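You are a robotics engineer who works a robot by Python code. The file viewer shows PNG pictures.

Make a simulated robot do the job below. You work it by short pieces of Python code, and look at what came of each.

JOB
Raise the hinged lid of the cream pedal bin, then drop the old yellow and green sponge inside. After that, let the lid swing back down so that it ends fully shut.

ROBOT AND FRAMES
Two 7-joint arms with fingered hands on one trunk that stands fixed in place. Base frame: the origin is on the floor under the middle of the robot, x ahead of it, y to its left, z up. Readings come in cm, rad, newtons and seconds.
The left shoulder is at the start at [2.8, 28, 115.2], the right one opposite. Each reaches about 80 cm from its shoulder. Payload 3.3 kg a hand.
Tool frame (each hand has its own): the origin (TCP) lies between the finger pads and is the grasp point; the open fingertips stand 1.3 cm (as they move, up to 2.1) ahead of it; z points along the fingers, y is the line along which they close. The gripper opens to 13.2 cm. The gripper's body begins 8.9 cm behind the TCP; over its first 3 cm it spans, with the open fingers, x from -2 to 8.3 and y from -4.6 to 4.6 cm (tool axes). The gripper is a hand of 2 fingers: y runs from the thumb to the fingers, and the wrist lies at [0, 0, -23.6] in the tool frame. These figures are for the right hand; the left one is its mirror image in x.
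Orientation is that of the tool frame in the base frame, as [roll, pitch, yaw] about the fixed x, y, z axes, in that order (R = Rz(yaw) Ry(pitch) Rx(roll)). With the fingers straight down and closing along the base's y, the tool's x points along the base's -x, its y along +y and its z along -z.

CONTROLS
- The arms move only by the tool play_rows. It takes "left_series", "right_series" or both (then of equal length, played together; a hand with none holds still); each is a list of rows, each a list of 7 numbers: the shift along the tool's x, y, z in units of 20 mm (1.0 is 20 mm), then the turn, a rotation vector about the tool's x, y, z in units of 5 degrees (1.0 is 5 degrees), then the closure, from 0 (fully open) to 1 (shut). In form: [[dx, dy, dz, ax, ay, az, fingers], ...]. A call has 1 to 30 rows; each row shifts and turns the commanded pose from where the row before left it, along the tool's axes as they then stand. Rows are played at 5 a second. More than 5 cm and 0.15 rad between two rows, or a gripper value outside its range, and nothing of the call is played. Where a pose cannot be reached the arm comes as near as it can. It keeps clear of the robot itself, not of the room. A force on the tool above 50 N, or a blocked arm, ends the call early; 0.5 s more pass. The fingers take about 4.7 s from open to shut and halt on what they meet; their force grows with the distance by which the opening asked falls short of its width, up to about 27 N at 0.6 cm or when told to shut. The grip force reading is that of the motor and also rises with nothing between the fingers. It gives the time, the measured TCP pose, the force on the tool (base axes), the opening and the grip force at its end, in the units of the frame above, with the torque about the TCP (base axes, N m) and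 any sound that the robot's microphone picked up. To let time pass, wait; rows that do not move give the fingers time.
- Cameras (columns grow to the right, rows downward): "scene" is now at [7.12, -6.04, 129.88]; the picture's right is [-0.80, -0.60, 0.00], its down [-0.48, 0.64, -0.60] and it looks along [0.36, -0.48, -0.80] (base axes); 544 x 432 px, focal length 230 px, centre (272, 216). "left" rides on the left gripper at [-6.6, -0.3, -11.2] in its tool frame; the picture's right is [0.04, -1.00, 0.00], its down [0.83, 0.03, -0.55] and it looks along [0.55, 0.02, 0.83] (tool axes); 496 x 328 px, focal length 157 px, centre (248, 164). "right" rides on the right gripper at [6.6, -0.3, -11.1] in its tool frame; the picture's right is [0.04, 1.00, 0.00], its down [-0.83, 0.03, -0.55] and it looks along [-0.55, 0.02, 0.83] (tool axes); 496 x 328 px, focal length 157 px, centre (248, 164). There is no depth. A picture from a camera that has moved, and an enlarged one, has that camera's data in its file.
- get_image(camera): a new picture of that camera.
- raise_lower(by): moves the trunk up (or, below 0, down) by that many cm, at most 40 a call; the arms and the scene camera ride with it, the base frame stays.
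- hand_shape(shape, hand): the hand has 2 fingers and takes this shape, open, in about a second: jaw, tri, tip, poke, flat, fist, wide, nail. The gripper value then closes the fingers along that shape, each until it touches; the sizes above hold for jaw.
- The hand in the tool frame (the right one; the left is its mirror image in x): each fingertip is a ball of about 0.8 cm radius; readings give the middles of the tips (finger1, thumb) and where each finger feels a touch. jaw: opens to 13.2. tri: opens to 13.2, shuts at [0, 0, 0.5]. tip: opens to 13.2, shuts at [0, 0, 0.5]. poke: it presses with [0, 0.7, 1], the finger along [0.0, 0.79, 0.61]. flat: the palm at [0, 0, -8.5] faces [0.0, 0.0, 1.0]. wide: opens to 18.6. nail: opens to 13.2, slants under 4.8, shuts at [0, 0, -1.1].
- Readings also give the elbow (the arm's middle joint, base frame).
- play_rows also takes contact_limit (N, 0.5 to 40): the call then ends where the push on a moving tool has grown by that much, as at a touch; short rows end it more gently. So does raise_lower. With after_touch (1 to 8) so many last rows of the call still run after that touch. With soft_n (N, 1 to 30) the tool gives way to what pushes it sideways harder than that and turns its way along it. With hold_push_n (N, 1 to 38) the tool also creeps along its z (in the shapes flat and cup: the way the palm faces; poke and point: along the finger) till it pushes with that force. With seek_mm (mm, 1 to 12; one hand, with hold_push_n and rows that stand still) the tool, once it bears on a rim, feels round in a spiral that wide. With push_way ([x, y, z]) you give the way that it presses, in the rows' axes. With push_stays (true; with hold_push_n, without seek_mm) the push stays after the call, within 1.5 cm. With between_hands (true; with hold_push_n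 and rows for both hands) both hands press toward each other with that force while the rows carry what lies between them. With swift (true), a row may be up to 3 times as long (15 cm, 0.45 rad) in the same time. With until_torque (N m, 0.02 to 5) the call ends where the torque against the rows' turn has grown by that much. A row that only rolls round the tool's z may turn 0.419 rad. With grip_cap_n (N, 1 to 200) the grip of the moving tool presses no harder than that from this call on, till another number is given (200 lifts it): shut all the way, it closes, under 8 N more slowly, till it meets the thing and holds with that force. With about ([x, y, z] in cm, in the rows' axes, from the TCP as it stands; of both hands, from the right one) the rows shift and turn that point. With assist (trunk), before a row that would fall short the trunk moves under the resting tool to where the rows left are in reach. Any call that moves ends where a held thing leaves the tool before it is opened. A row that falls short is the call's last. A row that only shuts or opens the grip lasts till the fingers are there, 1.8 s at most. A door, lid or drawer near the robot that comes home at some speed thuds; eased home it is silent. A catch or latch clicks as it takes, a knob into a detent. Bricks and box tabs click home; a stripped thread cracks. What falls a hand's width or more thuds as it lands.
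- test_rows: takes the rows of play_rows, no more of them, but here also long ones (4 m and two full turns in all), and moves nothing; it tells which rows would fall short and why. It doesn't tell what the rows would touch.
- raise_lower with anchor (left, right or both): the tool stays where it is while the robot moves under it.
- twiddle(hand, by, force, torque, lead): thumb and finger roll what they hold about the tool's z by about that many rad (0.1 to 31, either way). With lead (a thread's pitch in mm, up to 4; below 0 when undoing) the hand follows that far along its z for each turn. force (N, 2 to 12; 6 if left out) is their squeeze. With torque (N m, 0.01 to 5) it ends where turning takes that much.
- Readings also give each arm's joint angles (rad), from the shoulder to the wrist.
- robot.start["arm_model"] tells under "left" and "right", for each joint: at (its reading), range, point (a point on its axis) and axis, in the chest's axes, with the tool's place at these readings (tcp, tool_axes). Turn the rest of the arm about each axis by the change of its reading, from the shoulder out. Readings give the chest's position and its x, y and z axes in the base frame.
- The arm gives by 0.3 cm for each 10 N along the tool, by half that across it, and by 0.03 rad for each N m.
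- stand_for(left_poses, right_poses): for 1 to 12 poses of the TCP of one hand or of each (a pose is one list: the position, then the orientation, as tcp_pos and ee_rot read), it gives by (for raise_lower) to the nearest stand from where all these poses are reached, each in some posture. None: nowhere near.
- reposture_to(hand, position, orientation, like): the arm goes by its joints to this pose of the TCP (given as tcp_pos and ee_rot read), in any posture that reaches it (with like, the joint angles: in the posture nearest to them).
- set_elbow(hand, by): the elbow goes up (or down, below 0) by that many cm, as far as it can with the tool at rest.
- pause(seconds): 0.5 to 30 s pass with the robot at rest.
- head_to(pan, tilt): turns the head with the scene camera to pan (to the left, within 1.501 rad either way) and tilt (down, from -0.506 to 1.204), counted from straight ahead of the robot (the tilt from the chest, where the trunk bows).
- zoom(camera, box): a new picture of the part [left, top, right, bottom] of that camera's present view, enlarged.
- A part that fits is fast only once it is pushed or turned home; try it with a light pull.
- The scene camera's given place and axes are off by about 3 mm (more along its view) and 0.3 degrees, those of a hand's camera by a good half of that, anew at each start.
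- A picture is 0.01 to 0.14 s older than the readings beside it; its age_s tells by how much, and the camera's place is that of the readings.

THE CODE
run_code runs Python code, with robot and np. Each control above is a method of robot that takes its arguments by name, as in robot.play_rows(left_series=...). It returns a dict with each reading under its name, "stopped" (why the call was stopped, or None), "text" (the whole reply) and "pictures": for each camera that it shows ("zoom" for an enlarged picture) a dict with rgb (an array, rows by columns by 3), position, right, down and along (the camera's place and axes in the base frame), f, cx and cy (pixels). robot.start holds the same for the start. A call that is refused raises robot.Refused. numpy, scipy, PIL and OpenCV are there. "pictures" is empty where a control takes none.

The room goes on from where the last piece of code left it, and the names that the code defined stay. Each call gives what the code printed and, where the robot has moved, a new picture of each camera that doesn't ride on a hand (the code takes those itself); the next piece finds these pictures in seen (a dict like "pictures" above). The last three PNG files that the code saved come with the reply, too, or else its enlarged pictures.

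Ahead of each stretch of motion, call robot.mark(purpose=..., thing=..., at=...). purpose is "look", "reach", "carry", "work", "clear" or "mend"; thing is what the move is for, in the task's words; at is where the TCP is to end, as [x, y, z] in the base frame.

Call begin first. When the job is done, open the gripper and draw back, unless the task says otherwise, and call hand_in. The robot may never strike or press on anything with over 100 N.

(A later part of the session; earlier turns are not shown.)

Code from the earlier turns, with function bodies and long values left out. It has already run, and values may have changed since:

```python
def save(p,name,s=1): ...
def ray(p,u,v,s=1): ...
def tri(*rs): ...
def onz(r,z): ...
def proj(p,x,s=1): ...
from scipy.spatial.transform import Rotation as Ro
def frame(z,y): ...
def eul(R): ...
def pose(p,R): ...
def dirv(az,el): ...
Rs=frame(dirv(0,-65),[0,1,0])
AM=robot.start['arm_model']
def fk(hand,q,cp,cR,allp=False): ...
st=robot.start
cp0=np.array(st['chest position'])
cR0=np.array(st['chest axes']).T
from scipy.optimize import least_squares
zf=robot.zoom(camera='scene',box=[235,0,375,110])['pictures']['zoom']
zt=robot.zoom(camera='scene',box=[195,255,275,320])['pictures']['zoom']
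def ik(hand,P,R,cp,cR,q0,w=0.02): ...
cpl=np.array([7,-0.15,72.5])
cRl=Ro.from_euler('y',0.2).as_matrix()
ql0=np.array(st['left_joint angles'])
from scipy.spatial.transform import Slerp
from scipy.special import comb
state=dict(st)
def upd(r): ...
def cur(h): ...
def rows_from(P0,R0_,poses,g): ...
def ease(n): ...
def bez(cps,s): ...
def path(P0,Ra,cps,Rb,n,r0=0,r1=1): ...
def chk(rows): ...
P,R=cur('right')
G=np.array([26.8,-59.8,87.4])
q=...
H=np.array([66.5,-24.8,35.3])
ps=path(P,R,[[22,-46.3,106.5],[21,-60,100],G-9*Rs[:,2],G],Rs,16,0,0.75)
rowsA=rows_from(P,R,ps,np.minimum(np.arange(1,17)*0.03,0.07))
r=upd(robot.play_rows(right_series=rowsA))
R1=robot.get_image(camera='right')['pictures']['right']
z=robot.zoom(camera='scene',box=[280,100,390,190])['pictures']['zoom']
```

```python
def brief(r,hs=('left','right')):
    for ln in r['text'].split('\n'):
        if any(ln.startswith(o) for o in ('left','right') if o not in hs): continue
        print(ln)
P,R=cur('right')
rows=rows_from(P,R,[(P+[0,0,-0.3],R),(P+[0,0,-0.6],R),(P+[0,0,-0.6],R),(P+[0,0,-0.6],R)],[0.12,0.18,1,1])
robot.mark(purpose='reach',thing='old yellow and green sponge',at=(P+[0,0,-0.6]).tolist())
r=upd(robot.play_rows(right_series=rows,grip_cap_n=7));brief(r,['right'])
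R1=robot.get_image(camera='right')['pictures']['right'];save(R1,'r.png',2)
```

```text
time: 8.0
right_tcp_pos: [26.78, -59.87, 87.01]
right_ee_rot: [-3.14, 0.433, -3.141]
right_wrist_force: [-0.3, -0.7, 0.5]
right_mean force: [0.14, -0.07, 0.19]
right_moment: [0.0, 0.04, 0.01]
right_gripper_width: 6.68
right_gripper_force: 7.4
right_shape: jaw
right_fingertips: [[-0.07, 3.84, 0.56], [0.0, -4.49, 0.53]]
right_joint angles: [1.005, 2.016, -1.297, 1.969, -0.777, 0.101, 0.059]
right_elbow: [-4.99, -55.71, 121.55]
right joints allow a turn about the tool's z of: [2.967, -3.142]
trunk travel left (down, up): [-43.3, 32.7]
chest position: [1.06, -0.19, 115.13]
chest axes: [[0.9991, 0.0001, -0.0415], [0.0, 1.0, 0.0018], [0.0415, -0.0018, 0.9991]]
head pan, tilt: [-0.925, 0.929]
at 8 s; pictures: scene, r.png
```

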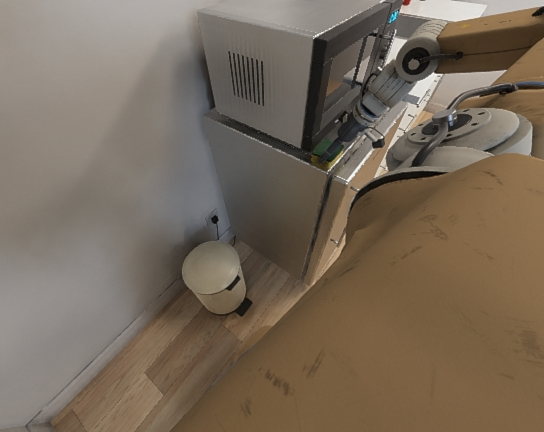

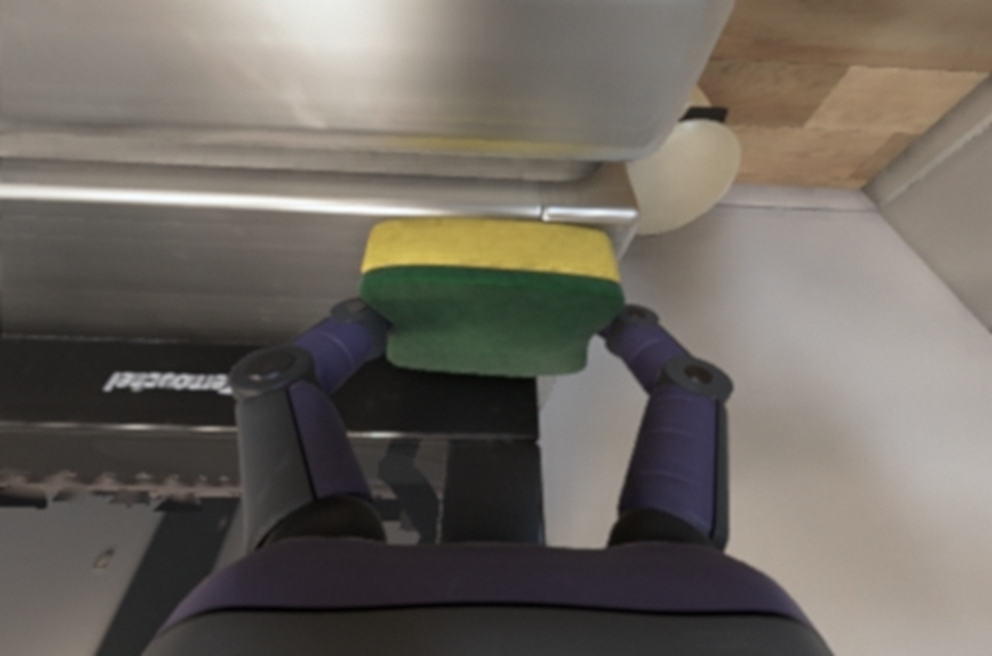

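```python
cpl=np.array([6.5,-0.15,75.2]);cRl=Ro.from_euler('y',0.2).as_matrix()
def sim(hand,q,poses,cp,cR,every=3,tag=''):
    for i,(p_,r_) in enumerate(poses):
        q,e,m=ik(hand,p_,r_,cp,cR,q);pts=fk(hand,q,cp,cR,True)[2]
        if i%every==every-1 or i==len(poses)-1: print(tag,p_.round(1),q.round(2),'err',round(e,2),'marg',round(m,2),'elb',pts[3].round(0),'j5',pts[4].round(0))
    return q
def simlow(hand,q,P_,R_):
    for u in np.linspace(0,1,6)[1:]:
        q=sim(hand,q,[(P_-[0,0,40*u],R_)],cp0+(cpl-cp0)*u,Ro.from_euler('y',0.04+0.16*u).as_matrix(),tag='low')
    return q
P,R=cur('right')
Rw=frame(dirv(0,-72),[0,1,0]);W=np.array([44,-34,102.])
psR=path(P,R,[P+[-1,0,7],[27,-44,98],W],Rw,20,0.2,1)
q=sim('right',np.array(state['right_joint angles']),psR,cp0,cR0)
q=simlow('right',q,W,Rw)
Rd=frame(dirv(0,-62),[0,1,0]);D=np.array([52.5,-25,37.])
q=sim('right',q,path(W-[0,0,40],Rw,[[44,-28,50],D],Rd,10),cpl,cRl)
print()
Pl,Rl0=cur('left')
Rl=frame(dirv(-58,-22),[0,0,-1]);Wl=np.array([41.1,-23.5,37.1])-8*Rl[:,2]+[0,0,42]
print(Wl)
psL=path(Pl,Rl0,[[48,10,98],Wl],Rl,20)
q=sim('left',np.array(state['left_joint angles']),psL,cp0,cR0,2)
q=simlow('left',q,Wl,Rl)
```

```text
[ 26.5 -59.   89.8] [ 1.    2.05 -1.2   2.01 -0.86  0.13  0.1 ] err 0.0 marg 0.5 elb [ -6. -55. 122.] j5 [ 14. -58. 118.]
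 [ 27.2 -54.8  93.5] [ 0.99  2.06 -0.99  2.18 -1.01  0.13  0.3 ] err 0.0 marg 0.33 elb [ -6. -55. 123.] j5 [ 14. -54. 121.]
 [ 29.7 -48.6  96.6] [ 0.85  1.86 -0.52  2.32 -1.32  0.13  0.63] err 0.0 marg 0.14 elb [ -1. -56. 122.] j5 [ 17. -48. 125.]
 [ 34.  -42.3  98.9] [ 0.02  2.08  0.22  2.32 -1.09  0.2   0.95] err 0.0 marg 0.19 elb [  6. -53. 130.] j5 [ 22. -41. 127.]
 [ 38.8 -37.6 100.6] [-0.27  2.33  0.43  2.17 -0.94  0.28  1.1 ] err 0.0 marg 0.23 elb [ 12. -48. 134.] j5 [ 27. -37. 129.]
 [ 42.6 -34.8 101.7] [-0.41  2.48  0.52  2.   -0.89  0.36  1.14] err 0.0 marg 0.08 elb [ 15. -45. 136.] j5 [ 31. -34. 130.]
 [ 44. -34. 102.] [-0.45  2.53  0.54  1.94 -0.88  0.39  1.14] err 0.0 marg 0.04 elb [ 17. -44. 136.] j5 [ 32. -33. 130.]
low [ 44. -34.  94.] [-0.39  2.51  0.54  1.98 -0.89  0.38  1.15] err 0.0 marg 0.06 elb [ 17. -44. 128.] j5 [ 32. -33. 122.]
low [ 44. -34.  86.] [-0.33  2.48  0.55  2.03 -0.91  0.37  1.17] err 0.0 marg 0.08 elb [ 17. -45. 120.] j5 [ 32. -33. 114.]
low [ 44. -34.  78.] [-0.28  2.46  0.55  2.08 -0.93  0.37  1.19] err 0.0 marg 0.1 elb [ 18. -45. 112.] j5 [ 32. -33. 106.]
low [ 44. -34.  70.] [-0.22  2.44  0.56  2.12 -0.94  0.36  1.2 ] err 0.0 marg 0.12 elb [ 18. -46. 104.] j5 [ 32. -33.  98.]
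low [ 44. -34.  62.] [-0.16  2.42  0.56  2.17 -0.96  0.36  1.22] err 0.0 marg 0.15 elb [ 18. -46.  96.] j5 [ 32. -33.  90.]
 [ 44.5 -31.3  56.1] [-0.35  2.47  0.58  2.27 -0.86  0.09  1.37] err 0.0 marg 0.1 elb [ 22. -45.  94.] j5 [ 33. -31.  85.]
 [ 47.7 -27.4  45.7] [-0.83  2.57  0.71  2.17 -0.83 -0.32  1.42] err 0.0 marg 0.0 elb [ 31. -42.  86.] j5 [ 37. -28.  74.]
 [ 51.8 -25.2  38. ] [-1.15  2.57  0.8   1.92 -0.7  -0.48  1.2 ] err 1.1 marg 0.0 elb [ 33. -42.  79.] j5 [ 40. -28.  66.]
 [ 52.5 -25.   37. ] [-1.15  2.57  0.75  1.9  -0.61 -0.47  1.16] err 1.78 marg 0.0 elb [ 33. -42.  79.] j5 [ 41. -29.  65.]

[ 37.16933931 -17.20962798  82.09685275]
 [ 45.6  26.  109. ] [ 2.44  0.2  -2.38  1.14 -1.42  0.99 -2.44] err 0.0 marg 0.04 elb [ 24.  32. 135.] j5 [ 42.  23. 137.]
 [ 45.9  22.5 106.7] [ 2.37  0.32 -2.17  1.29 -1.34  0.83 -2.19] err 0.0 marg 0.13 elb [ 24.  35. 134.] j5 [ 41.  23. 135.]
 [ 45.8  17.6 103.4] [ 2.26  0.43 -1.98  1.48 -1.2   0.64 -1.89] err 0.0 marg 0.27 elb [ 26.  38. 131.] j5 [ 39.  23. 132.]
 [45.3 11.7 99.6] [ 2.1   0.49 -1.85  1.68 -1.02  0.4  -1.62] err 0.0 marg 0.45 elb [ 27.  39. 127.] j5 [ 38.  23. 127.]
 [44.2  5.3 95.6] [ 1.92  0.49 -1.8   1.84 -0.83  0.11 -1.44] err 0.0 marg 0.63 elb [ 29.  39. 123.] j5 [ 37.  21. 121.]
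 [42.6 -1.1 91.7] [ 1.73  0.42 -1.8   1.92 -0.64 -0.22 -1.39] err 0.0 marg 0.59 elb [ 30.  37. 118.] j5 [ 35.  18. 114.]
 [40.9 -7.  88.2] [ 1.52  0.32 -1.83  1.91 -0.4  -0.49 -1.48] err 0.0 marg 0.6 elb [ 31.  35. 112.] j5 [ 33.  15. 107.]
 [ 39.2 -11.8  85.3] [ 1.33  0.21 -1.9   1.83 -0.09 -0.65 -1.68] err 0.0 marg 0.61 elb [ 31.  31. 106.] j5 [ 30.  12. 100.]
 [ 37.9 -15.3  83.2] [ 1.2   0.1  -1.98  1.71  0.2  -0.68 -1.85] err 0.0 marg 0.5 elb [ 29.  28. 103.] j5 [28. 10. 94.]
 [ 37.2 -17.2  82.1] [ 1.13  0.03 -2.03  1.62  0.34 -0.67 -1.92] err 0.0 marg 0.43 elb [ 28.  26. 101.] j5 [26.  8. 92.]
low [ 37.2 -17.2  74.1] [ 1.14  0.03 -2.04  1.65  0.37 -0.7  -1.96] err 0.0 marg 0.43 elb [29. 26. 92.] j5 [26.  8. 83.]
low [ 37.2 -17.2  66.1] [ 1.16  0.03 -2.04  1.68  0.4  -0.73 -1.99] err 0.0 marg 0.43 elb [30. 26. 84.] j5 [26.  8. 75.]
low [ 37.2 -17.2  58.1] [ 1.17  0.02 -2.05  1.7   0.43 -0.76 -2.03] err 0.0 marg 0.42 elb [30. 26. 75.] j5 [26.  8. 67.]
low [ 37.2 -17.2  50.1] [ 1.19  0.02 -2.06  1.73  0.47 -0.79 -2.07] err 0.0 marg 0.42 elb [31. 26. 67.] j5 [26.  8. 59.]
low [ 37.2 -17.2  42.1] [ 1.2   0.02 -2.07  1.75  0.51 -0.81 -2.11] err 0.0 marg 0.42 elb [32. 26. 58.] j5 [26.  8. 50.]
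at 8 s; pictures: none, as the robot has not moved
```

```python
qw=np.array([-0.16,2.42,0.56,2.17,-0.96,0.36,1.22])
def seg(a,b,n=12): return np.linspace(a,b,n)
def body(hand,q,cp,cR,op):
    P_,R_,pts=fk(hand,q,cp,cR,True);sx=1 if hand=='right' else -1
    T=lambda v:P_+R_@np.array([sx*v[0],v[1],v[2]])
    B=[(seg(T([0,op,.5]),T([0,op+1,-4])),1.1),(seg(T([0,-op,.5]),T([0,-op-1,-4])),1.1),(seg(T([0,3,-9]),T([0,op+1,-4])),1.2),(seg(T([0,-3,-9]),T([0,-op-1,-4])),1.2),
       (seg(T([0,-2.4,-11]),T([0,2.4,-11])),2.4),(seg(T([0,0,-15]),T([0,0,-23.6])),4),(seg(T([-3.5,0,-14]),T([7,0,-11])),2),(seg(pts[5],pts[4]),4),(seg(pts[4],pts[3]),4.5),(seg(pts[3],pts[2]),5.5)]
    return np.vstack([b for b,_ in B]),np.concatenate([[r_]*len(b) for b,r_ in B])
def gap(A,B): return (np.linalg.norm(A[0][:,None]-B[0][None],axis=2)-A[1][:,None]-B[1][None]).min().round(1)
Rl62=frame(dirv(-55,-10),[0,0,-1])
ql,e,m=ik('left',np.array([53.1,-23,60.1]),Rl62,cpl,cRl,np.array([1.2,0.02,-2.07,1.75,0.51,-0.81,-2.11]));print(ql.round(2),e,m)
BL=body('left',ql,cpl,cRl,2.8)
for D in ([52,-27,40],[52,-27,43]):
  for az in (0,25,50):
    for el in (-70,-60,-50):
        Rd=frame(dirv(az,el),[-np.sin(np.radians(az)),np.cos(np.radians(az)),0])
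        q,e,m=ik('right',np.array(D,float),Rd,cpl,cRl,qw);BR=body('right',q,cpl,cRl,5.8)
        print(D,az,el,q.round(2),round(e,2),round(m,2),'gap',gap(BL,BR),'miny',(BR[0][:,1]-BR[1]).min().round(1))
print('low branch')
for az,el in ((0,-60),(0,-45),(25,-50)):
  for q0 in ([1,0.9,-1.3,2,-.5,0,0.5],[0.5,0.5,-0.7,2,0,0,0.5],[0,0.3,-0.3,2,0,0,0.5]):
    Rd=frame(dirv(az,el),[-np.sin(np.radians(az)),np.cos(np.radians(az)),0])
    q,e,m=ik('right',np.array([52,-26,38.]),Rd,cpl,cRl,np.array(q0));BR=body('right',q,cpl,cRl,5.8)
    print(az,el,q.round(2),round(e,2),round(m,2),'gap',gap(BL,BR),'miny',(BR[0][:,1]-BR[1]).min().round(1),fk('right',q,cpl,cRl,True)[2][3].round(0))
```

```text
[ 1.49 -0.09 -1.63  1.42  0.04 -0.56 -1.78] 4.3136621114738114e-05 0.3151596625156982
[52, -27, 40] 0 -70 [-1.14  2.57  0.92  1.81 -0.89 -0.25  1.18] 0.0 0.0 gap 2.5 miny -47.5
[52, -27, 40] 0 -60 [-1.1   2.57  0.78  1.97 -0.73 -0.52  1.25] 0.0 0.0 gap 4.2 miny -47.7
[52, -27, 40] 0 -50 [-1.13  2.57  0.68  2.06 -0.59 -0.82  1.23] 0.0 0.0 gap 6.3 miny -47.9
[52, -27, 40] 25 -70 [-1.    2.57  0.63  1.8  -0.54 -0.07  0.71] 0.0 0.0 gap 2.9 miny -48.0
[52, -27, 40] 25 -60 [-0.98  2.49  0.51  1.93 -0.29 -0.29  0.63] 0.0 0.08 gap 5.0 miny -50.1
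[52, -27, 40] 25 -50 [-1.06  2.36  0.47  2.   -0.05 -0.47  0.42] 0.0 0.09 gap 7.4 miny -53.1
[52, -27, 40] 50 -70 [-0.98  2.57  0.52  1.7  -0.37  0.16  0.24] 0.0 0.0 gap 3.2 miny -48.2
[52, -27, 40] 50 -60 [-0.99  2.44  0.47  1.77 -0.17  0.08  0.14] 0.0 0.13 gap 5.5 miny -51.5
[52, -27, 40] 50 -50 [-1.06  2.3   0.46  1.79  0.02  0.05  0.  ] 0.0 0.09 gap 8.0 miny -54.4
[52, -27, 43] 0 -70 [-1.04  2.57  0.91  1.85 -0.92 -0.19  1.22] 0.0 0.0 gap 1.7 miny -47.5
[52, -27, 43] 0 -60 [-1.    2.57  0.77  2.02 -0.78 -0.46  1.3 ] 0.0 0.0 gap 3.4 miny -47.7
[52, -27, 43] 0 -50 [-1.03  2.57  0.69  2.13 -0.68 -0.76  1.32] 0.0 0.0 gap 5.4 miny -47.9
[52, -27, 43] 25 -70 [-0.9   2.57  0.61  1.85 -0.56 -0.02  0.75] 0.0 0.0 gap 2.1 miny -48.0
[52, -27, 43] 25 -60 [-0.89  2.47  0.52  1.98 -0.36 -0.25  0.67] 0.0 0.1 gap 4.3 miny -50.6
[52, -27, 43] 25 -50 [-0.95  2.33  0.49  2.06 -0.15 -0.44  0.46] 0.0 0.2 gap 6.5 miny -53.8
[52, -27, 43] 50 -70 [-0.88  2.57  0.5   1.74 -0.39  0.21  0.27] 0.0 0.0 gap 2.4 miny -48.3
[52, -27, 43] 50 -60 [-0.9   2.41  0.47  1.81 -0.23  0.11  0.16] 0.0 0.15 gap 4.8 miny -52.0
[52, -27, 43] 50 -50 [-0.96  2.27  0.46  1.85 -0.06  0.07  0.02] 0.0 0.19 gap 7.2 miny -55.0
low branch
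0 -60 [ 1.39  0.73 -1.45  1.87 -1.21 -0.76  0.95] 0.0 0.26 gap 4.8 miny -51.0 [ 30. -45.  67.]
0 -60 [ 1.17  0.7  -1.11  1.84 -1.38 -0.85  0.85] 0.0 0.09 gap 4.8 miny -50.3 [ 29. -45.  63.]
0 -60 [ 1.06  0.65 -0.94  1.83 -1.47 -0.91  0.8 ] 0.0 0.0 gap 4.8 miny -49.5 [ 28. -44.  60.]
0 -45 [ 1.09  0.87 -1.38  2.03 -0.6  -1.11  0.43] 0.0 0.48 gap 7.9 miny -54.1 [ 25. -49.  62.]
0 -45 [ 0.68  0.79 -0.87  2.04 -0.57 -1.17  0.05] 0.0 0.48 gap 7.9 miny -52.7 [ 20. -47.  56.]
0 -45 [ 0.45  0.65 -0.58  2.04 -0.46 -1.2  -0.31] 0.0 0.47 gap 7.9 miny -50.0 [ 16. -44.  52.]
25 -50 [ 1.16  1.02 -1.37  1.95 -0.6  -0.57  0.04] 0.0 0.57 gap 7.8 miny -56.9 [ 23. -51.  65.]
25 -50 [ 0.86  0.95 -0.94  1.93 -0.77 -0.62 -0.07] 0.0 0.58 gap 7.8 miny -56.0 [ 21. -50.  61.]
25 -50 [ 0.66  0.84 -0.6   1.92 -0.94 -0.68 -0.17] 0.0 0.53 gap 7.8 miny -54.1 [ 19. -49.  58.]
at 8 s; pictures: none, as the robot has not moved
```

```python
P,R=cur('right');Pl,Rl0=cur('left')
Rw=frame(dirv(5,-70),[-np.sin(np.radians(5)),np.cos(np.radians(5)),0]);W=np.array([44,-34,102.])
psR=path(P,R,[P+[-1,0,8],[27,-44,100],W],Rw,20,0.2,1)
psL=path(Pl,Rl0,[[48,10,98],Wl],Rl,20)
rR=rows_from(P,R,psR,1);rL=rows_from(Pl,Rl0,psL,np.linspace(0.035,0.70,20));chk(rR);chk(rL)
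t=robot.test_rows(left_series=rL,right_series=rR)['text'];print(t)
if 'every row is in reach' in t:
    robot.mark(purpose='carry',thing='old yellow and green sponge',at=W.tolist())
    r=upd(robot.play_rows(left_series=rL,right_series=rR));brief(r)
    R1=robot.get_image(camera='right')['pictures']['right'];save(R1,'r.png',2)
```

```text
max step cm 2.71 rad 0.011
max step cm 3.87 rad 0.092
every row is in reach
left fingertips at the last pose, as now bent (base frame): [[35.7, -15.3, 75.2], [38.7, -20.0, 89.0]]
right fingertips at the last pose, as now bent (base frame): [[43.7, -30.2, 101.6], [44.4, -38.5, 101.6]]
time: 13.2
left_tcp_pos: [37.12, -17.09, 82.13]
left_ee_rot: [-1.956, -0.002, -2.586]
left_wrist_force: [0.6, -1.0, 0.7]
left_moment: [0.02, -0.04, 0.0]
left_gripper_width: 3.97
left_gripper_force: 0.1
left_shape: jaw
left_fingertips: [[-0.07, 2.85, 0.51], [0.04, -2.82, 0.45]]
left_joint angles: [1.154, 0.024, -2.059, 1.648, 0.363, -0.695, -1.906]
left_elbow: [28.54, 26.08, 101.02]
right_tcp_pos: [44.07, -34.09, 102.19]
right_ee_rot: [-3.138, 0.357, -3.051]
right_wrist_force: [0.1, 1.0, 0.1]
right_moment: [0.02, -0.02, -0.01]
right_gripper_width: 2.15
right_gripper_force: 6.7
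right_shape: jaw
right_fingertips: [[-0.02, 1.25, 0.33], [-0.01, -2.04, 0.42]]
right_joint angles: [-0.471, 2.412, 0.668, 1.977, -0.997, 0.328, 1.026]
right_elbow: [15.75, -46.32, 133.97]
left joints allow a turn about the tool's z of: [1.571, -3.665]
right joints allow a turn about the tool's z of: [1.92, -4.014]
trunk travel left (down, up): [-43.3, 32.7]
chest position: [1.11, -0.17, 115.08]
chest axes: [[0.9991, 0.0001, -0.0426], [0.0, 1.0, 0.0016], [0.0426, -0.0016, 0.9991]]
head pan, tilt: [-0.925, 0.929]
at 13 s; pictures: scene, r.png
```

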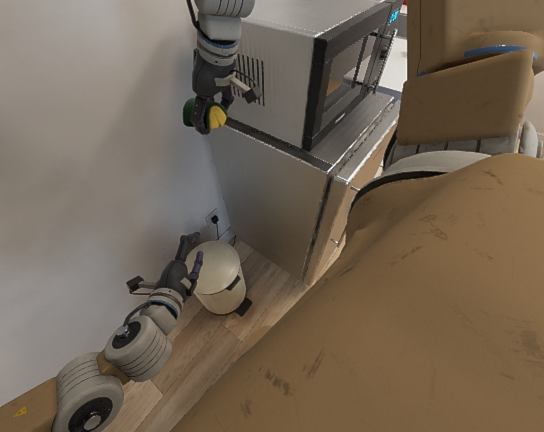

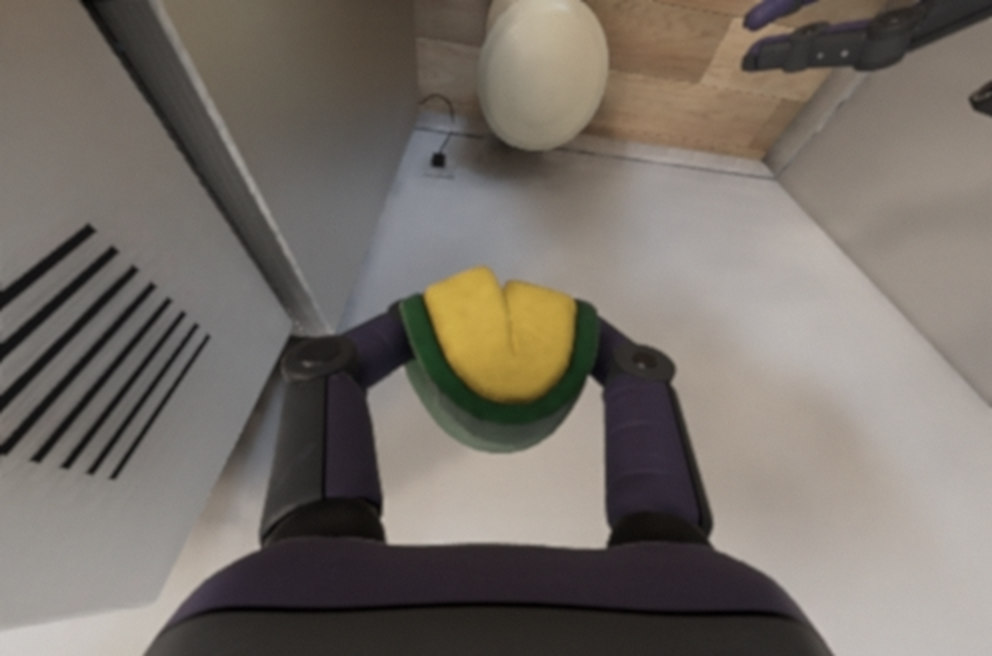

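```python
r=robot.zoom(camera='scene',box=[160,70,260,150]);z=r['pictures']['zoom'];save(z,'z.png',1.5);print(r['text'])
L1=robot.get_image(camera='left')['pictures']['left'];save(L1,'l.png',2)
```

```text
5.40 times; it has an f, cx and cy of its own
at 13 s; pictures: z.png, l.png
```

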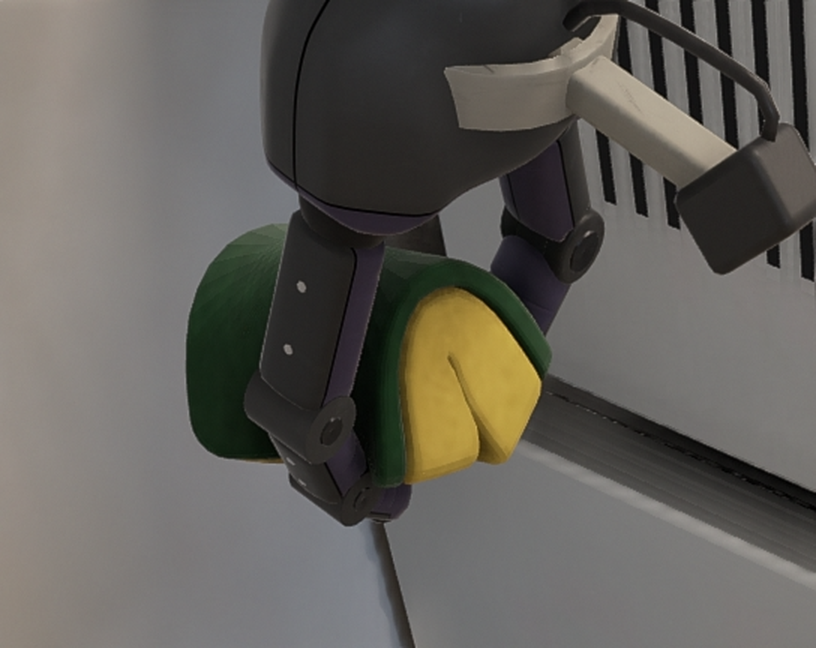

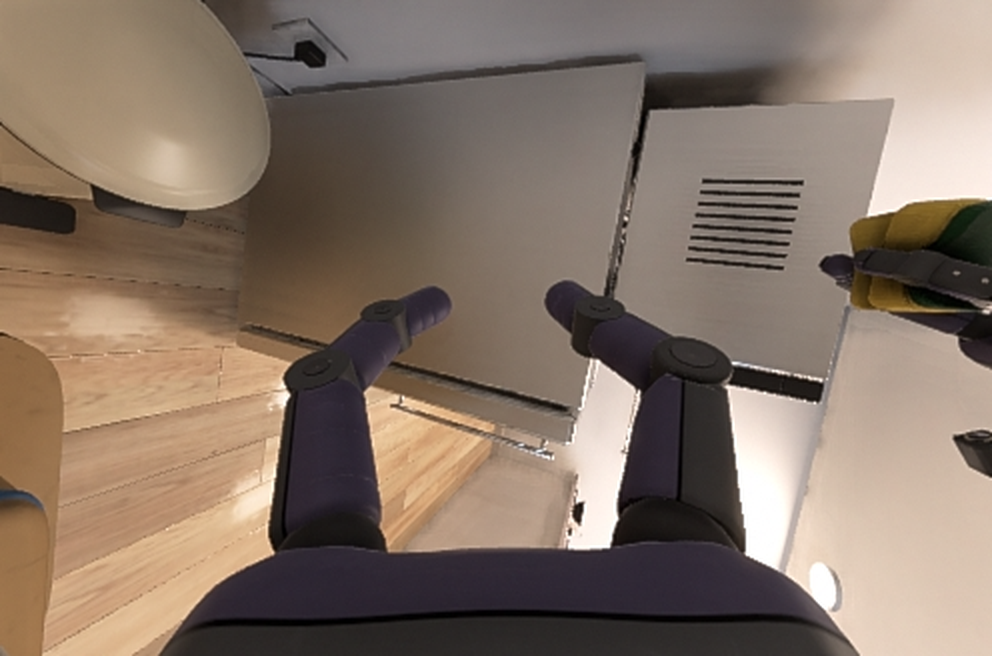

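```python
robot.mark(purpose='reach',thing='hinged lid of the cream pedal bin',at=(cur('left')[0]-[0,0,40]).tolist())
r=upd(robot.raise_lower(by=-40));brief(r)
L1=robot.get_image(camera='left')['pictures']['left'];save(L1,'l.png',2)
R1=robot.get_image(camera='right')['pictures']['right'];save(R1,'r.png',2)
```

```text
time: 18.6
left_tcp_pos: [36.91, -17.17, 42.35]
left_ee_rot: [-1.95, 0.0, -2.589]
left_wrist_force: [-0.5, -0.2, 0.1]
left_moment: [-0.02, -0.02, -0.01]
left_gripper_width: 3.97
left_gripper_force: 0.0
left_shape: jaw
left_fingertips: [[-0.07, 2.85, 0.51], [0.04, -2.82, 0.45]]
left_joint angles: [1.168, 0.073, -1.88, 1.827, 0.517, -0.806, -2.442]
left_elbow: [29.52, 27.5, 53.18]
right_tcp_pos: [43.9, -33.96, 62.18]
right_ee_rot: [3.141, 0.353, -3.052]
right_wrist_force: [-0.6, -0.4, -0.5]
right_moment: [-0.02, 0.0, 0.05]
right_gripper_width: 2.07
right_gripper_force: 7.5
right_shape: jaw
right_fingertips: [[0.03, 0.99, 0.29], [-0.02, -1.77, 0.35]]
right_joint angles: [0.168, 2.356, 0.525, 2.285, -0.956, 0.346, 1.169]
right_elbow: [17.15, -47.78, 94.98]
trunk travel left (down, up): [-3.3, 72.7]
chest position: [8.37, -0.16, 75.12]
chest axes: [[0.9224, 0.0006, -0.3861], [0.0, 1.0, 0.0015], [0.3861, -0.0014, 0.9224]]
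head pan, tilt: [-0.925, 0.929]
at 19 s; pictures: scene, l.png, r.png
```

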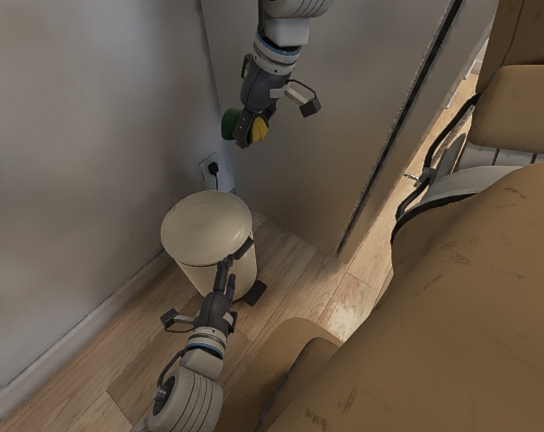

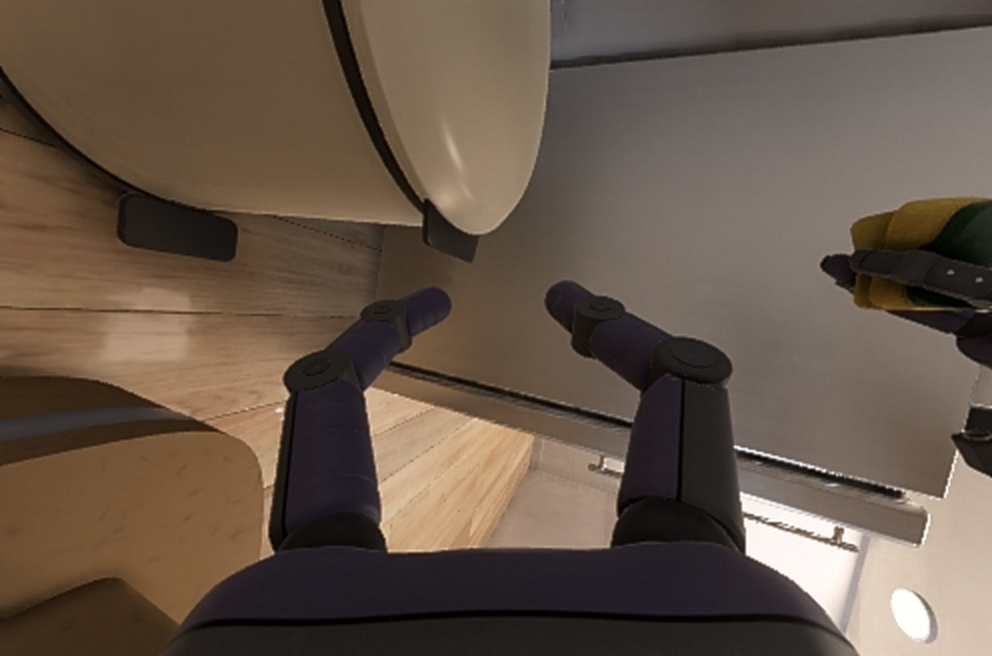

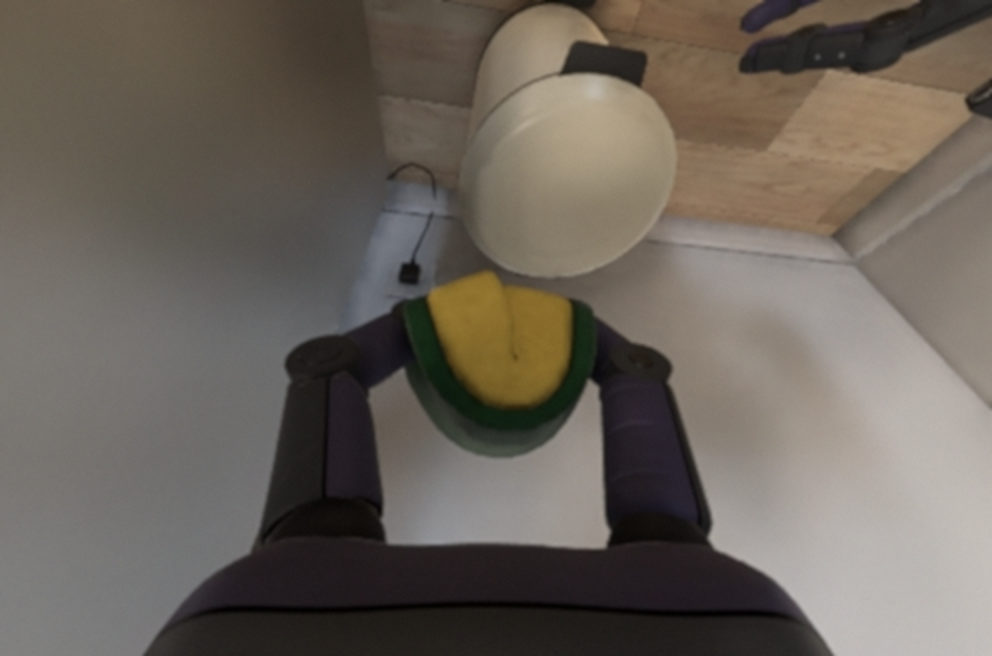

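```python
a1=robot.zoom(camera='left',box=[170,80,280,160])['pictures']['zoom'];save(a1,'a1.png',2)
a2=robot.zoom(camera='right',box=[260,5,350,65])['pictures']['zoom'];save(a2,'a2.png',2)
a3=robot.zoom(camera='scene',box=[150,180,280,285])['pictures']['zoom'];save(a3,'a3.png',2)
```

```text
at 19 s; pictures: a1.png, a2.png, a3.png
```

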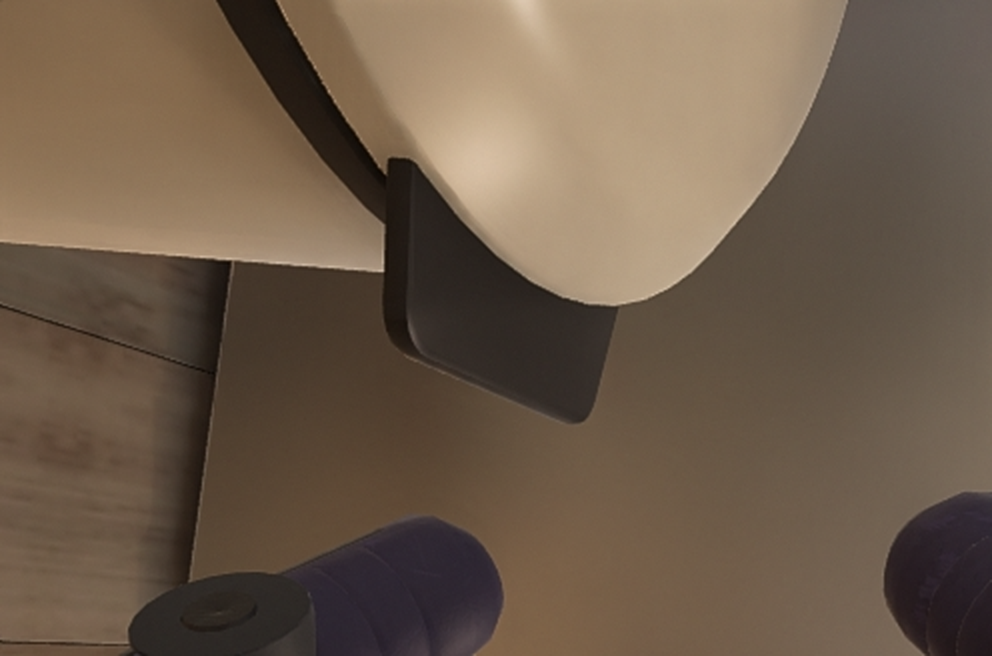

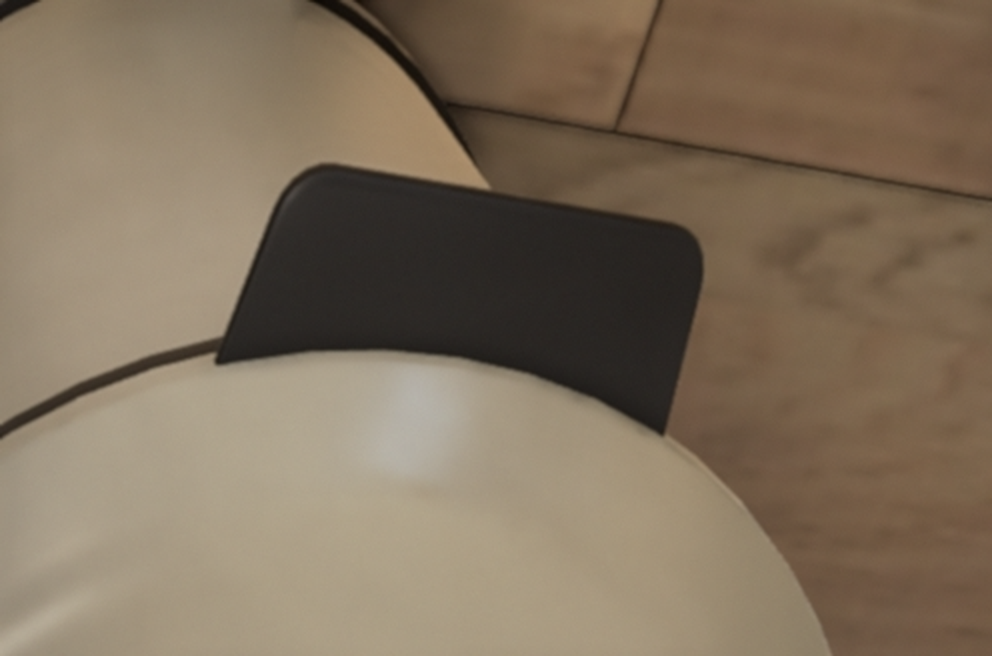

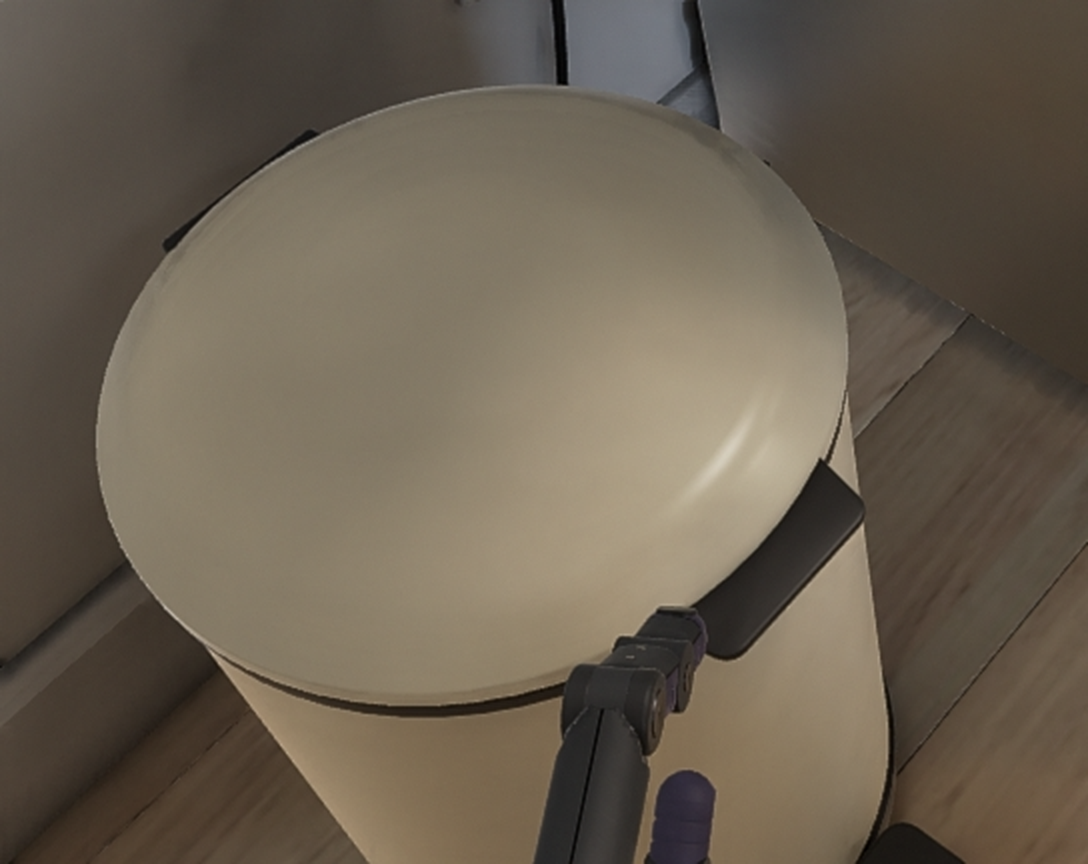

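```python
print('root+y',tri(ray(a1,412,161,2),ray(a2,665,436,2)))
print('front+y',tri(ray(a1,408,352,2),ray(a2,711,234,2),ray(a3,733,667,2)),tri(ray(a1,408,352,2),ray(a2,711,234,2)))
print('front-y',tri(ray(a1,588,430,2),ray(a2,299,160,2),ray(a3,870,510,2)),tri(ray(a1,588,430,2),ray(a2,299,160,2)))
print('root-y',tri(ray(a2,215,363,2),ray(a3,821,458,2)))
for zz in (35.3,35.8,36.3):
    print(zz,onz(ray(a1,412,161,2),zz),onz(ray(a1,408,352,2),zz),onz(ray(a1,588,430,2),zz))
    pts=np.array([onz(ray(a3,u,v,2),zz) for u,v in ((97,440),(130,310),(210,210),(350,118),(520,85),(700,120),(810,220),(847,350),(780,525),(420,703),(250,665),(140,575))])
    s=least_squares(lambda c:np.hypot(pts[:,0]-c[0],pts[:,1]-c[1])-c[2],[54,-25,12]);print('  circle',s.x.round(2),np.abs(s.fun).max().round(2),'hinge',onz(ray(a3,163,246,2),zz),onz(ray(a3,308,130,2),zz))
Pl,Rl1=cur('left');tip=Pl+Rl1@np.array(state['left_fingertips'][0]);print('tip',tip.round(2),proj(a1,tip,2),proj(a3,tip,2),proj(R1,tip,2))
o,d=ray(a1,388,159,2);print('tab underside',o+d*(-21.1-o[1])/d[1]);o,d=ray(a1,412,161,2);print('top',o+d*(-21.1-o[1])/d[1])
o,d=ray(a1,380,271,2);c=np.array([54.2,-24.7]);n=np.array([d[1],-d[0]]);n/=np.linalg.norm(n);print('body radius',abs((c-o[:2])@n))
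o,d=ray(a1,610,305,2);n=np.array([d[1],-d[0]]);n/=np.linalg.norm(n);print('lid radius',abs((c-o[:2])@n))
```

```text
root+y (array([ 42.62, -21.17,  35.79]), [0.0, 0.0])
front+y (array([ 39.97, -21.54,  35.68]), [0.22, 0.2, 0.35]) (array([ 40.05, -21.76,  35.8 ]), [0.02, 0.02])
front-y (array([ 40.02, -28.19,  35.71]), [0.13, 0.14, 0.22]) (array([ 40.06, -28.33,  35.79]), [0.0, 0.0])
root-y (array([ 42.76, -28.77,  35.09]), [0.05, 0.05])
35.3 [ 42.87 -21.9   35.3 ] [ 40.17 -22.52  35.3 ] [ 40.19 -29.37  35.3 ]
  circle [ 54.62 -24.75  12.63] 0.17 hinge [ 67.14 -21.29  35.3 ] [ 67.31 -28.09  35.3 ]
35.8 [ 42.62 -21.16  35.8 ] [ 40.04 -21.76  35.8 ] [ 40.05 -28.32  35.8 ]
  circle [ 54.27 -24.57  12.51] 0.16 hinge [ 66.68 -21.15  35.8 ] [ 66.85 -27.89  35.8 ]
36.3 [ 42.37 -20.43  36.3 ] [ 39.9 -21.   36.3] [ 39.92 -27.26  36.3 ]
  circle [ 53.93 -24.4   12.39] 0.16 hinge [ 66.22 -21.01  36.3 ] [ 66.38 -27.68  36.3 ]
tip [ 36.66 -16.64  39.51] [401.51531402 593.43625768] [686.78534507 792.18680473] [757.59731507  18.08036887]
tab underside [ 42.60897425 -21.1         35.44008381]
top [ 42.59616671 -21.1         35.84315375]
body radius 11.932225188619702
lid radius 12.217208946630654
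at 19 s; pictures: none, as the robot has not moved
```

```python
cpl=np.array(state['chest position']);cRl=np.array(state['chest axes']).T
TIP=np.array(state['left_fingertips'][0])
H=np.array([66.5,-23.4,35.35])
def arc(th):
    t=np.radians(th)
    rr=np.interp(th,[0,4,14,70],[25.35,25.35,25.05,25.05])
    Rr=frame(dirv(np.interp(th,[0,64],[-56,-55]),np.interp(th,[0,64],[-20,-12])),[0,0,-1])
    tip=H+rr*np.array([-np.cos(t),0,np.sin(t)])+0.8*np.array([-np.sin(t),0,-np.cos(t)])
    return tip-Rr@TIP,Rr
U,RU=arc(0);U=U-[0,0,0.6]
Pl,Rl1=cur('left')
psL=path(Pl,Rl1,[U+[-2.8,3.6,0.2],U],RU,10)
q=sim('left',np.array(state['left_joint angles']),psL,cpl,cRl,2)
print([ (p_+r_@TIP).round(1).tolist() for p_,r_ in psL])
BR=body('right',np.array(state['right_joint angles']),cpl,cRl,3.5)
for th in range(0,66,8):
    q=sim('left',q,[arc(th)],cpl,cRl,tag=str(th));print('   gap',gap(body('left',q,cpl,cRl,2.8),BR))
rL=rows_from(Pl,Rl1,psL,0.70);chk(rL)
t=robot.test_rows(left_series=rows_from(Pl,Rl1,psL+[arc(th) for th in range(4,66,4)],0.70))['text'];print(t)
if 'every row is in reach' in t:
    robot.mark(purpose='reach',thing='hinged lid of the cream pedal bin',at=U.tolist())
    r=upd(robot.play_rows(left_series=rL));brief(r)
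    Pl,Rl1=cur('left');print('tip',Pl+Rl1@TIP)
    a1=robot.zoom(camera='left',box=[150,90,320,200])['pictures']['zoom'];save(a1,'a1.png',2)
    a2=robot.zoom(camera='right',box=[260,0,370,70])['pictures']['zoom'];save(a2,'a2.png',2)
```

```text
[ 37.3 -17.8  41.3] [ 1.15  0.05 -1.88  1.75  0.5  -0.76 -2.41] err 0.0 marg 0.45 elb [29. 27. 53.] j5 [25.  8. 49.]
 [ 38.1 -19.1  39.5] [ 1.13  0.   -1.88  1.62  0.49 -0.69 -2.39] err 0.0 marg 0.4 elb [29. 25. 52.] j5 [25.  6. 47.]
 [ 39.3 -21.   37.8] [ 1.1  -0.07 -1.87  1.45  0.47 -0.61 -2.34] err 0.0 marg 0.33 elb [28. 23. 52.] j5 [26.  4. 46.]
 [ 40.6 -22.9  37. ] [ 1.09 -0.14 -1.85  1.31  0.44 -0.55 -2.3 ] err 0.0 marg 0.26 elb [27. 21. 52.] j5 [27.  3. 45.]
 [ 41.4 -23.8  36.8] [ 1.09 -0.18 -1.84  1.23  0.42 -0.52 -2.28] err 0.0 marg 0.22 elb [27. 20. 52.] j5 [27.  1. 45.]
[[36.8, -16.9, 39.1], [37.0, -17.3, 38.5], [37.4, -17.9, 37.6], [37.8, -18.6, 36.7], [38.4, -19.6, 35.7], [39.1, -20.6, 34.9], [39.8, -21.6, 34.4], [40.4, -22.4, 34.1], [40.9, -23.0, 34.0], [41.2, -23.4, 34.0]]
0 [ 41.4 -23.8  37.4] [ 1.09 -0.18 -1.83  1.26  0.41 -0.54 -2.29] err 0.0 marg 0.22 elb [27. 20. 53.] j5 [28.  2. 45.]
   gap 19.5
8 [ 41.6 -23.8  40.9] [ 1.14 -0.15 -1.8   1.39  0.4  -0.62 -2.3 ] err 0.0 marg 0.25 elb [29. 21. 53.] j5 [28.  2. 48.]
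   gap 16.4
16 [ 42.4 -23.8  44.4] [ 1.19 -0.13 -1.75  1.48  0.36 -0.69 -2.3 ] err 0.0 marg 0.27 elb [30. 21. 54.] j5 [29.  2. 51.]
   gap 13.5
24 [ 43.4 -23.7  47.7] [ 1.24 -0.12 -1.68  1.55  0.3  -0.74 -2.28] err 0.0 marg 0.28 elb [31. 22. 55.] j5 [30.  2. 53.]
   gap 10.7
32 [ 44.9 -23.7  50.8] [ 1.28 -0.11 -1.6   1.58  0.21 -0.76 -2.25] err 0.0 marg 0.29 elb [32. 22. 57.] j5 [32.  2. 56.]
   gap 8.3
40 [ 46.9 -23.6  53.7] [ 1.33 -0.11 -1.51  1.59  0.11 -0.76 -2.2 ] err 0.0 marg 0.29 elb [33. 22. 58.] j5 [34.  2. 58.]
   gap 6.9
48 [ 49.2 -23.6  56.3] [ 1.37 -0.11 -1.43  1.56  0.01 -0.73 -2.15] err 0.0 marg 0.29 elb [34. 22. 59.] j5 [36.  2. 61.]
   gap 7.0
56 [ 51.9 -23.6  58.6] [ 1.42 -0.12 -1.35  1.5  -0.08 -0.68 -2.11] err 0.0 marg 0.28 elb [35. 22. 60.] j5 [38.  2. 63.]
   gap 8.6
64 [ 54.8 -23.5  60.4] [ 1.47 -0.13 -1.29  1.41 -0.14 -0.6  -2.09] err 0.0 marg 0.27 elb [35. 21. 62.] j5 [41.  2. 65.]
   gap 11.2
max step cm 1.43 rad 0.007
every row is in reach
left fingertips at the last pose, as now bent (base frame): [[54.8, -23.4, 57.4], [55.5, -24.4, 62.8]]
time: 21.3
left_tcp_pos: [41.43, -23.77, 36.64]
left_ee_rot: [-1.924, -0.001, -2.545]
left_wrist_force: [0.5, 0.1, 0.6]
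left_moment: [0.01, 0.01, 0.0]
left_gripper_width: 3.97
left_gripper_force: 0.0
left_shape: jaw
left_fingertips: [[-0.07, 2.85, 0.51], [0.04, -2.82, 0.45]]
left_joint angles: [1.145, -0.192, -1.916, 1.251, 0.445, -0.565, -2.203]
left_elbow: [28.3, 19.99, 53.29]
right_tcp_pos: [43.92, -33.97, 62.08]
right_ee_rot: [3.141, 0.353, -3.052]
right_wrist_force: [0.5, -0.6, -0.3]
right_moment: [0.0, -0.01, 0.0]
right_gripper_width: 2.07
right_gripper_force: 6.9
right_shape: jaw
right_fingertips: [[0.03, 0.99, 0.29], [-0.02, -1.77, 0.35]]
right_joint angles: [0.168, 2.358, 0.525, 2.283, -0.956, 0.347, 1.171]
right_elbow: [17.09, -47.41, 94.79]
left joints allow a turn about the tool's z of: [0.873, -1.222]
trunk travel left (down, up): [-3.3, 72.7]
chest position: [8.37, -0.24, 75.09]
chest axes: [[0.9219, 0.0008, -0.3873], [0.0, 1.0, 0.002], [0.3873, -0.0019, 0.9219]]
head pan, tilt: [-0.925, 0.929]
tip [ 41.20052745 -23.3125963   33.78945195]
at 21 s; pictures: scene, a1.png, a2.png
```

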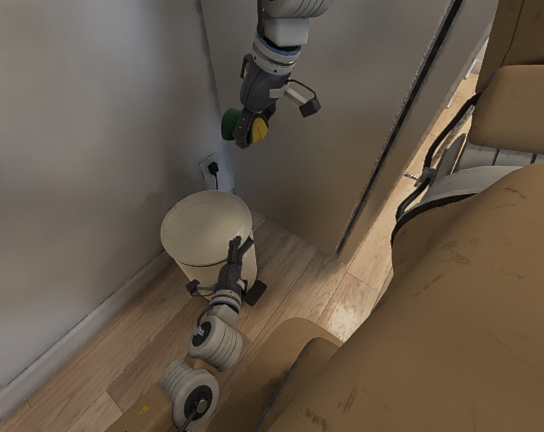

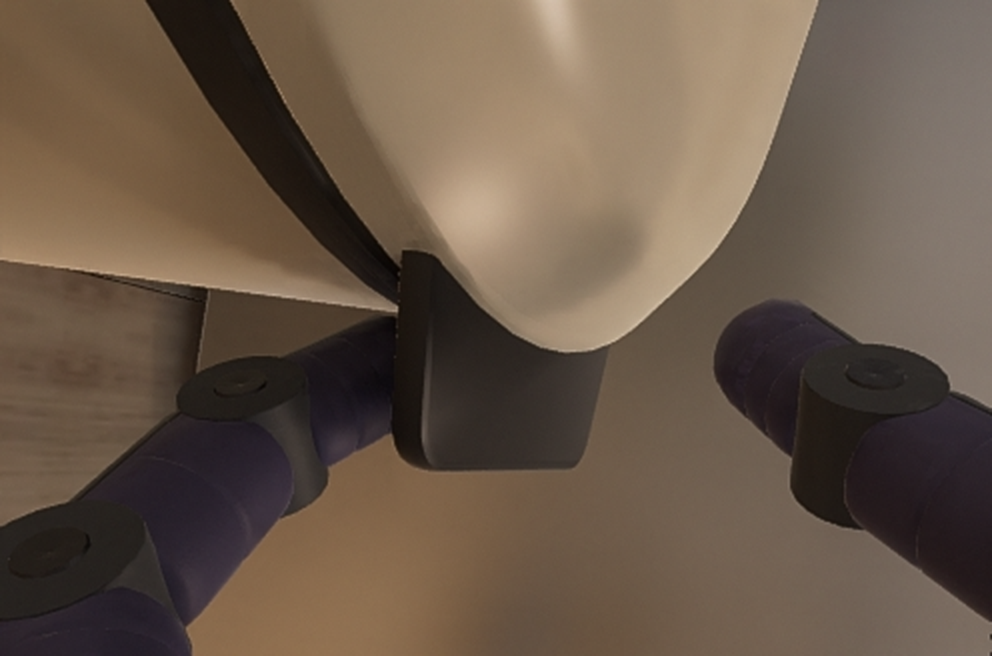

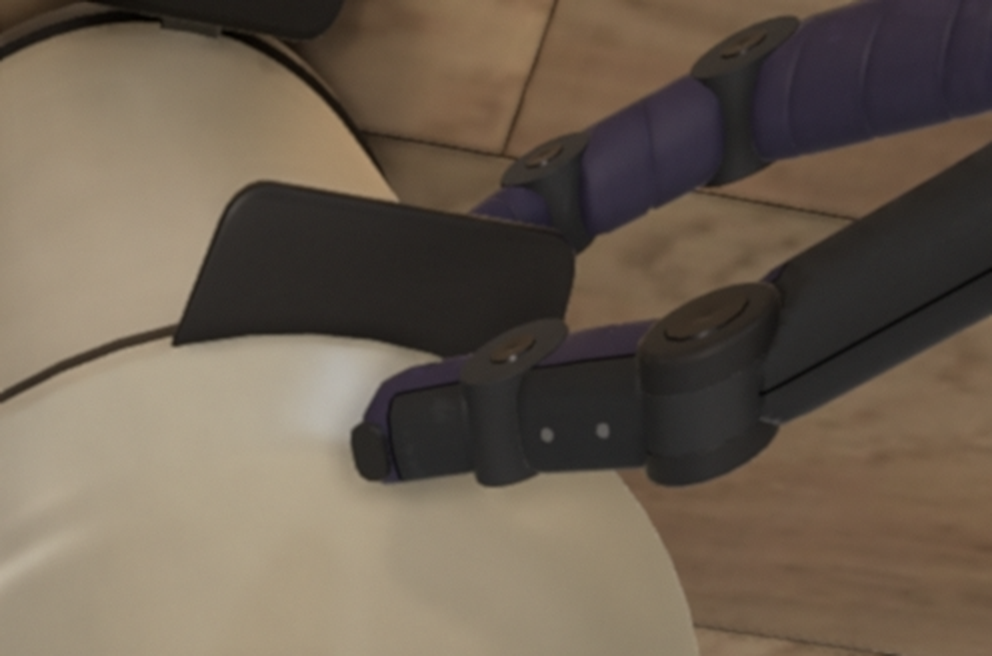

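```python
Pl,Rl1=cur('left')
ths=[0,1.5,4,7,10.5,14,18,22,26,30,34,37.5,40]
rL=rows_from(Pl,Rl1,[arc(t) for t in ths],0.70);chk(rL)
robot.mark(purpose='work',thing='hinged lid of the cream pedal bin',at=arc(40)[0].tolist())
r=upd(robot.play_rows(left_series=rL,contact_limit=10));brief(r);print(r['stopped'])
Pl,Rl1=cur('left');print('tip',Pl+Rl1@TIP,arc(40)[0])
a1=robot.get_image(camera='left')['pictures']['left'];save(a1,'a1.png',2)
a2=robot.get_image(camera='right')['pictures']['right'];save(a2,'a2.png',2)
a3=robot.zoom(camera='scene',box=[130,150,300,320])['pictures']['zoom'];save(a3,'a3.png',2)
```

```text
max step cm 1.75 rad 0.009
time: 29.1
left_tcp_pos: [46.74, -23.68, 53.56]
left_ee_rot: [-1.832, -0.001, -2.534]
left_wrist_force: [-0.1, 0.5, -1.7]
left_moment: [0.0, 0.01, 0.0]
left_gripper_width: 3.97
left_gripper_force: 0.1
left_shape: jaw
left_fingertips: [[-0.07, 2.85, 0.51], [0.04, -2.82, 0.45]]
left_touch: [[-0.41, 2.19, 0.6], -]
left_joint angles: [1.395, -0.101, -1.585, 1.613, 0.134, -0.791, -2.121]
left_elbow: [34.28, 22.29, 58.98]
right_tcp_pos: [43.93, -33.97, 62.07]
right_ee_rot: [3.141, 0.353, -3.052]
right_wrist_force: [0.1, -0.7, -0.7]
right_moment: [0.03, -0.01, -0.03]
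right_gripper_width: 2.07
right_gripper_force: 7.1
right_shape: jaw
right_fingertips: [[0.03, 0.99, 0.29], [-0.02, -1.77, 0.35]]
right_joint angles: [0.169, 2.356, 0.525, 2.285, -0.956, 0.347, 1.171]
right_elbow: [17.34, -47.54, 94.54]
left joints allow a turn about the tool's z of: [1.745, -1.396]
trunk travel left (down, up): [-3.3, 72.7]
chest position: [8.4, -0.24, 75.08]
chest axes: [[0.9218, 0.0008, -0.3877], [0.0, 1.0, 0.002], [0.3877, -0.0018, 0.9218]]
head pan, tilt: [-0.925, 0.929]
None
tip [ 46.65620856 -23.4419346   50.67489968] [ 46.87797099 -23.64139185  53.72388039]
at 29 s; pictures: scene, a1.png, a2.png, a3.png
```

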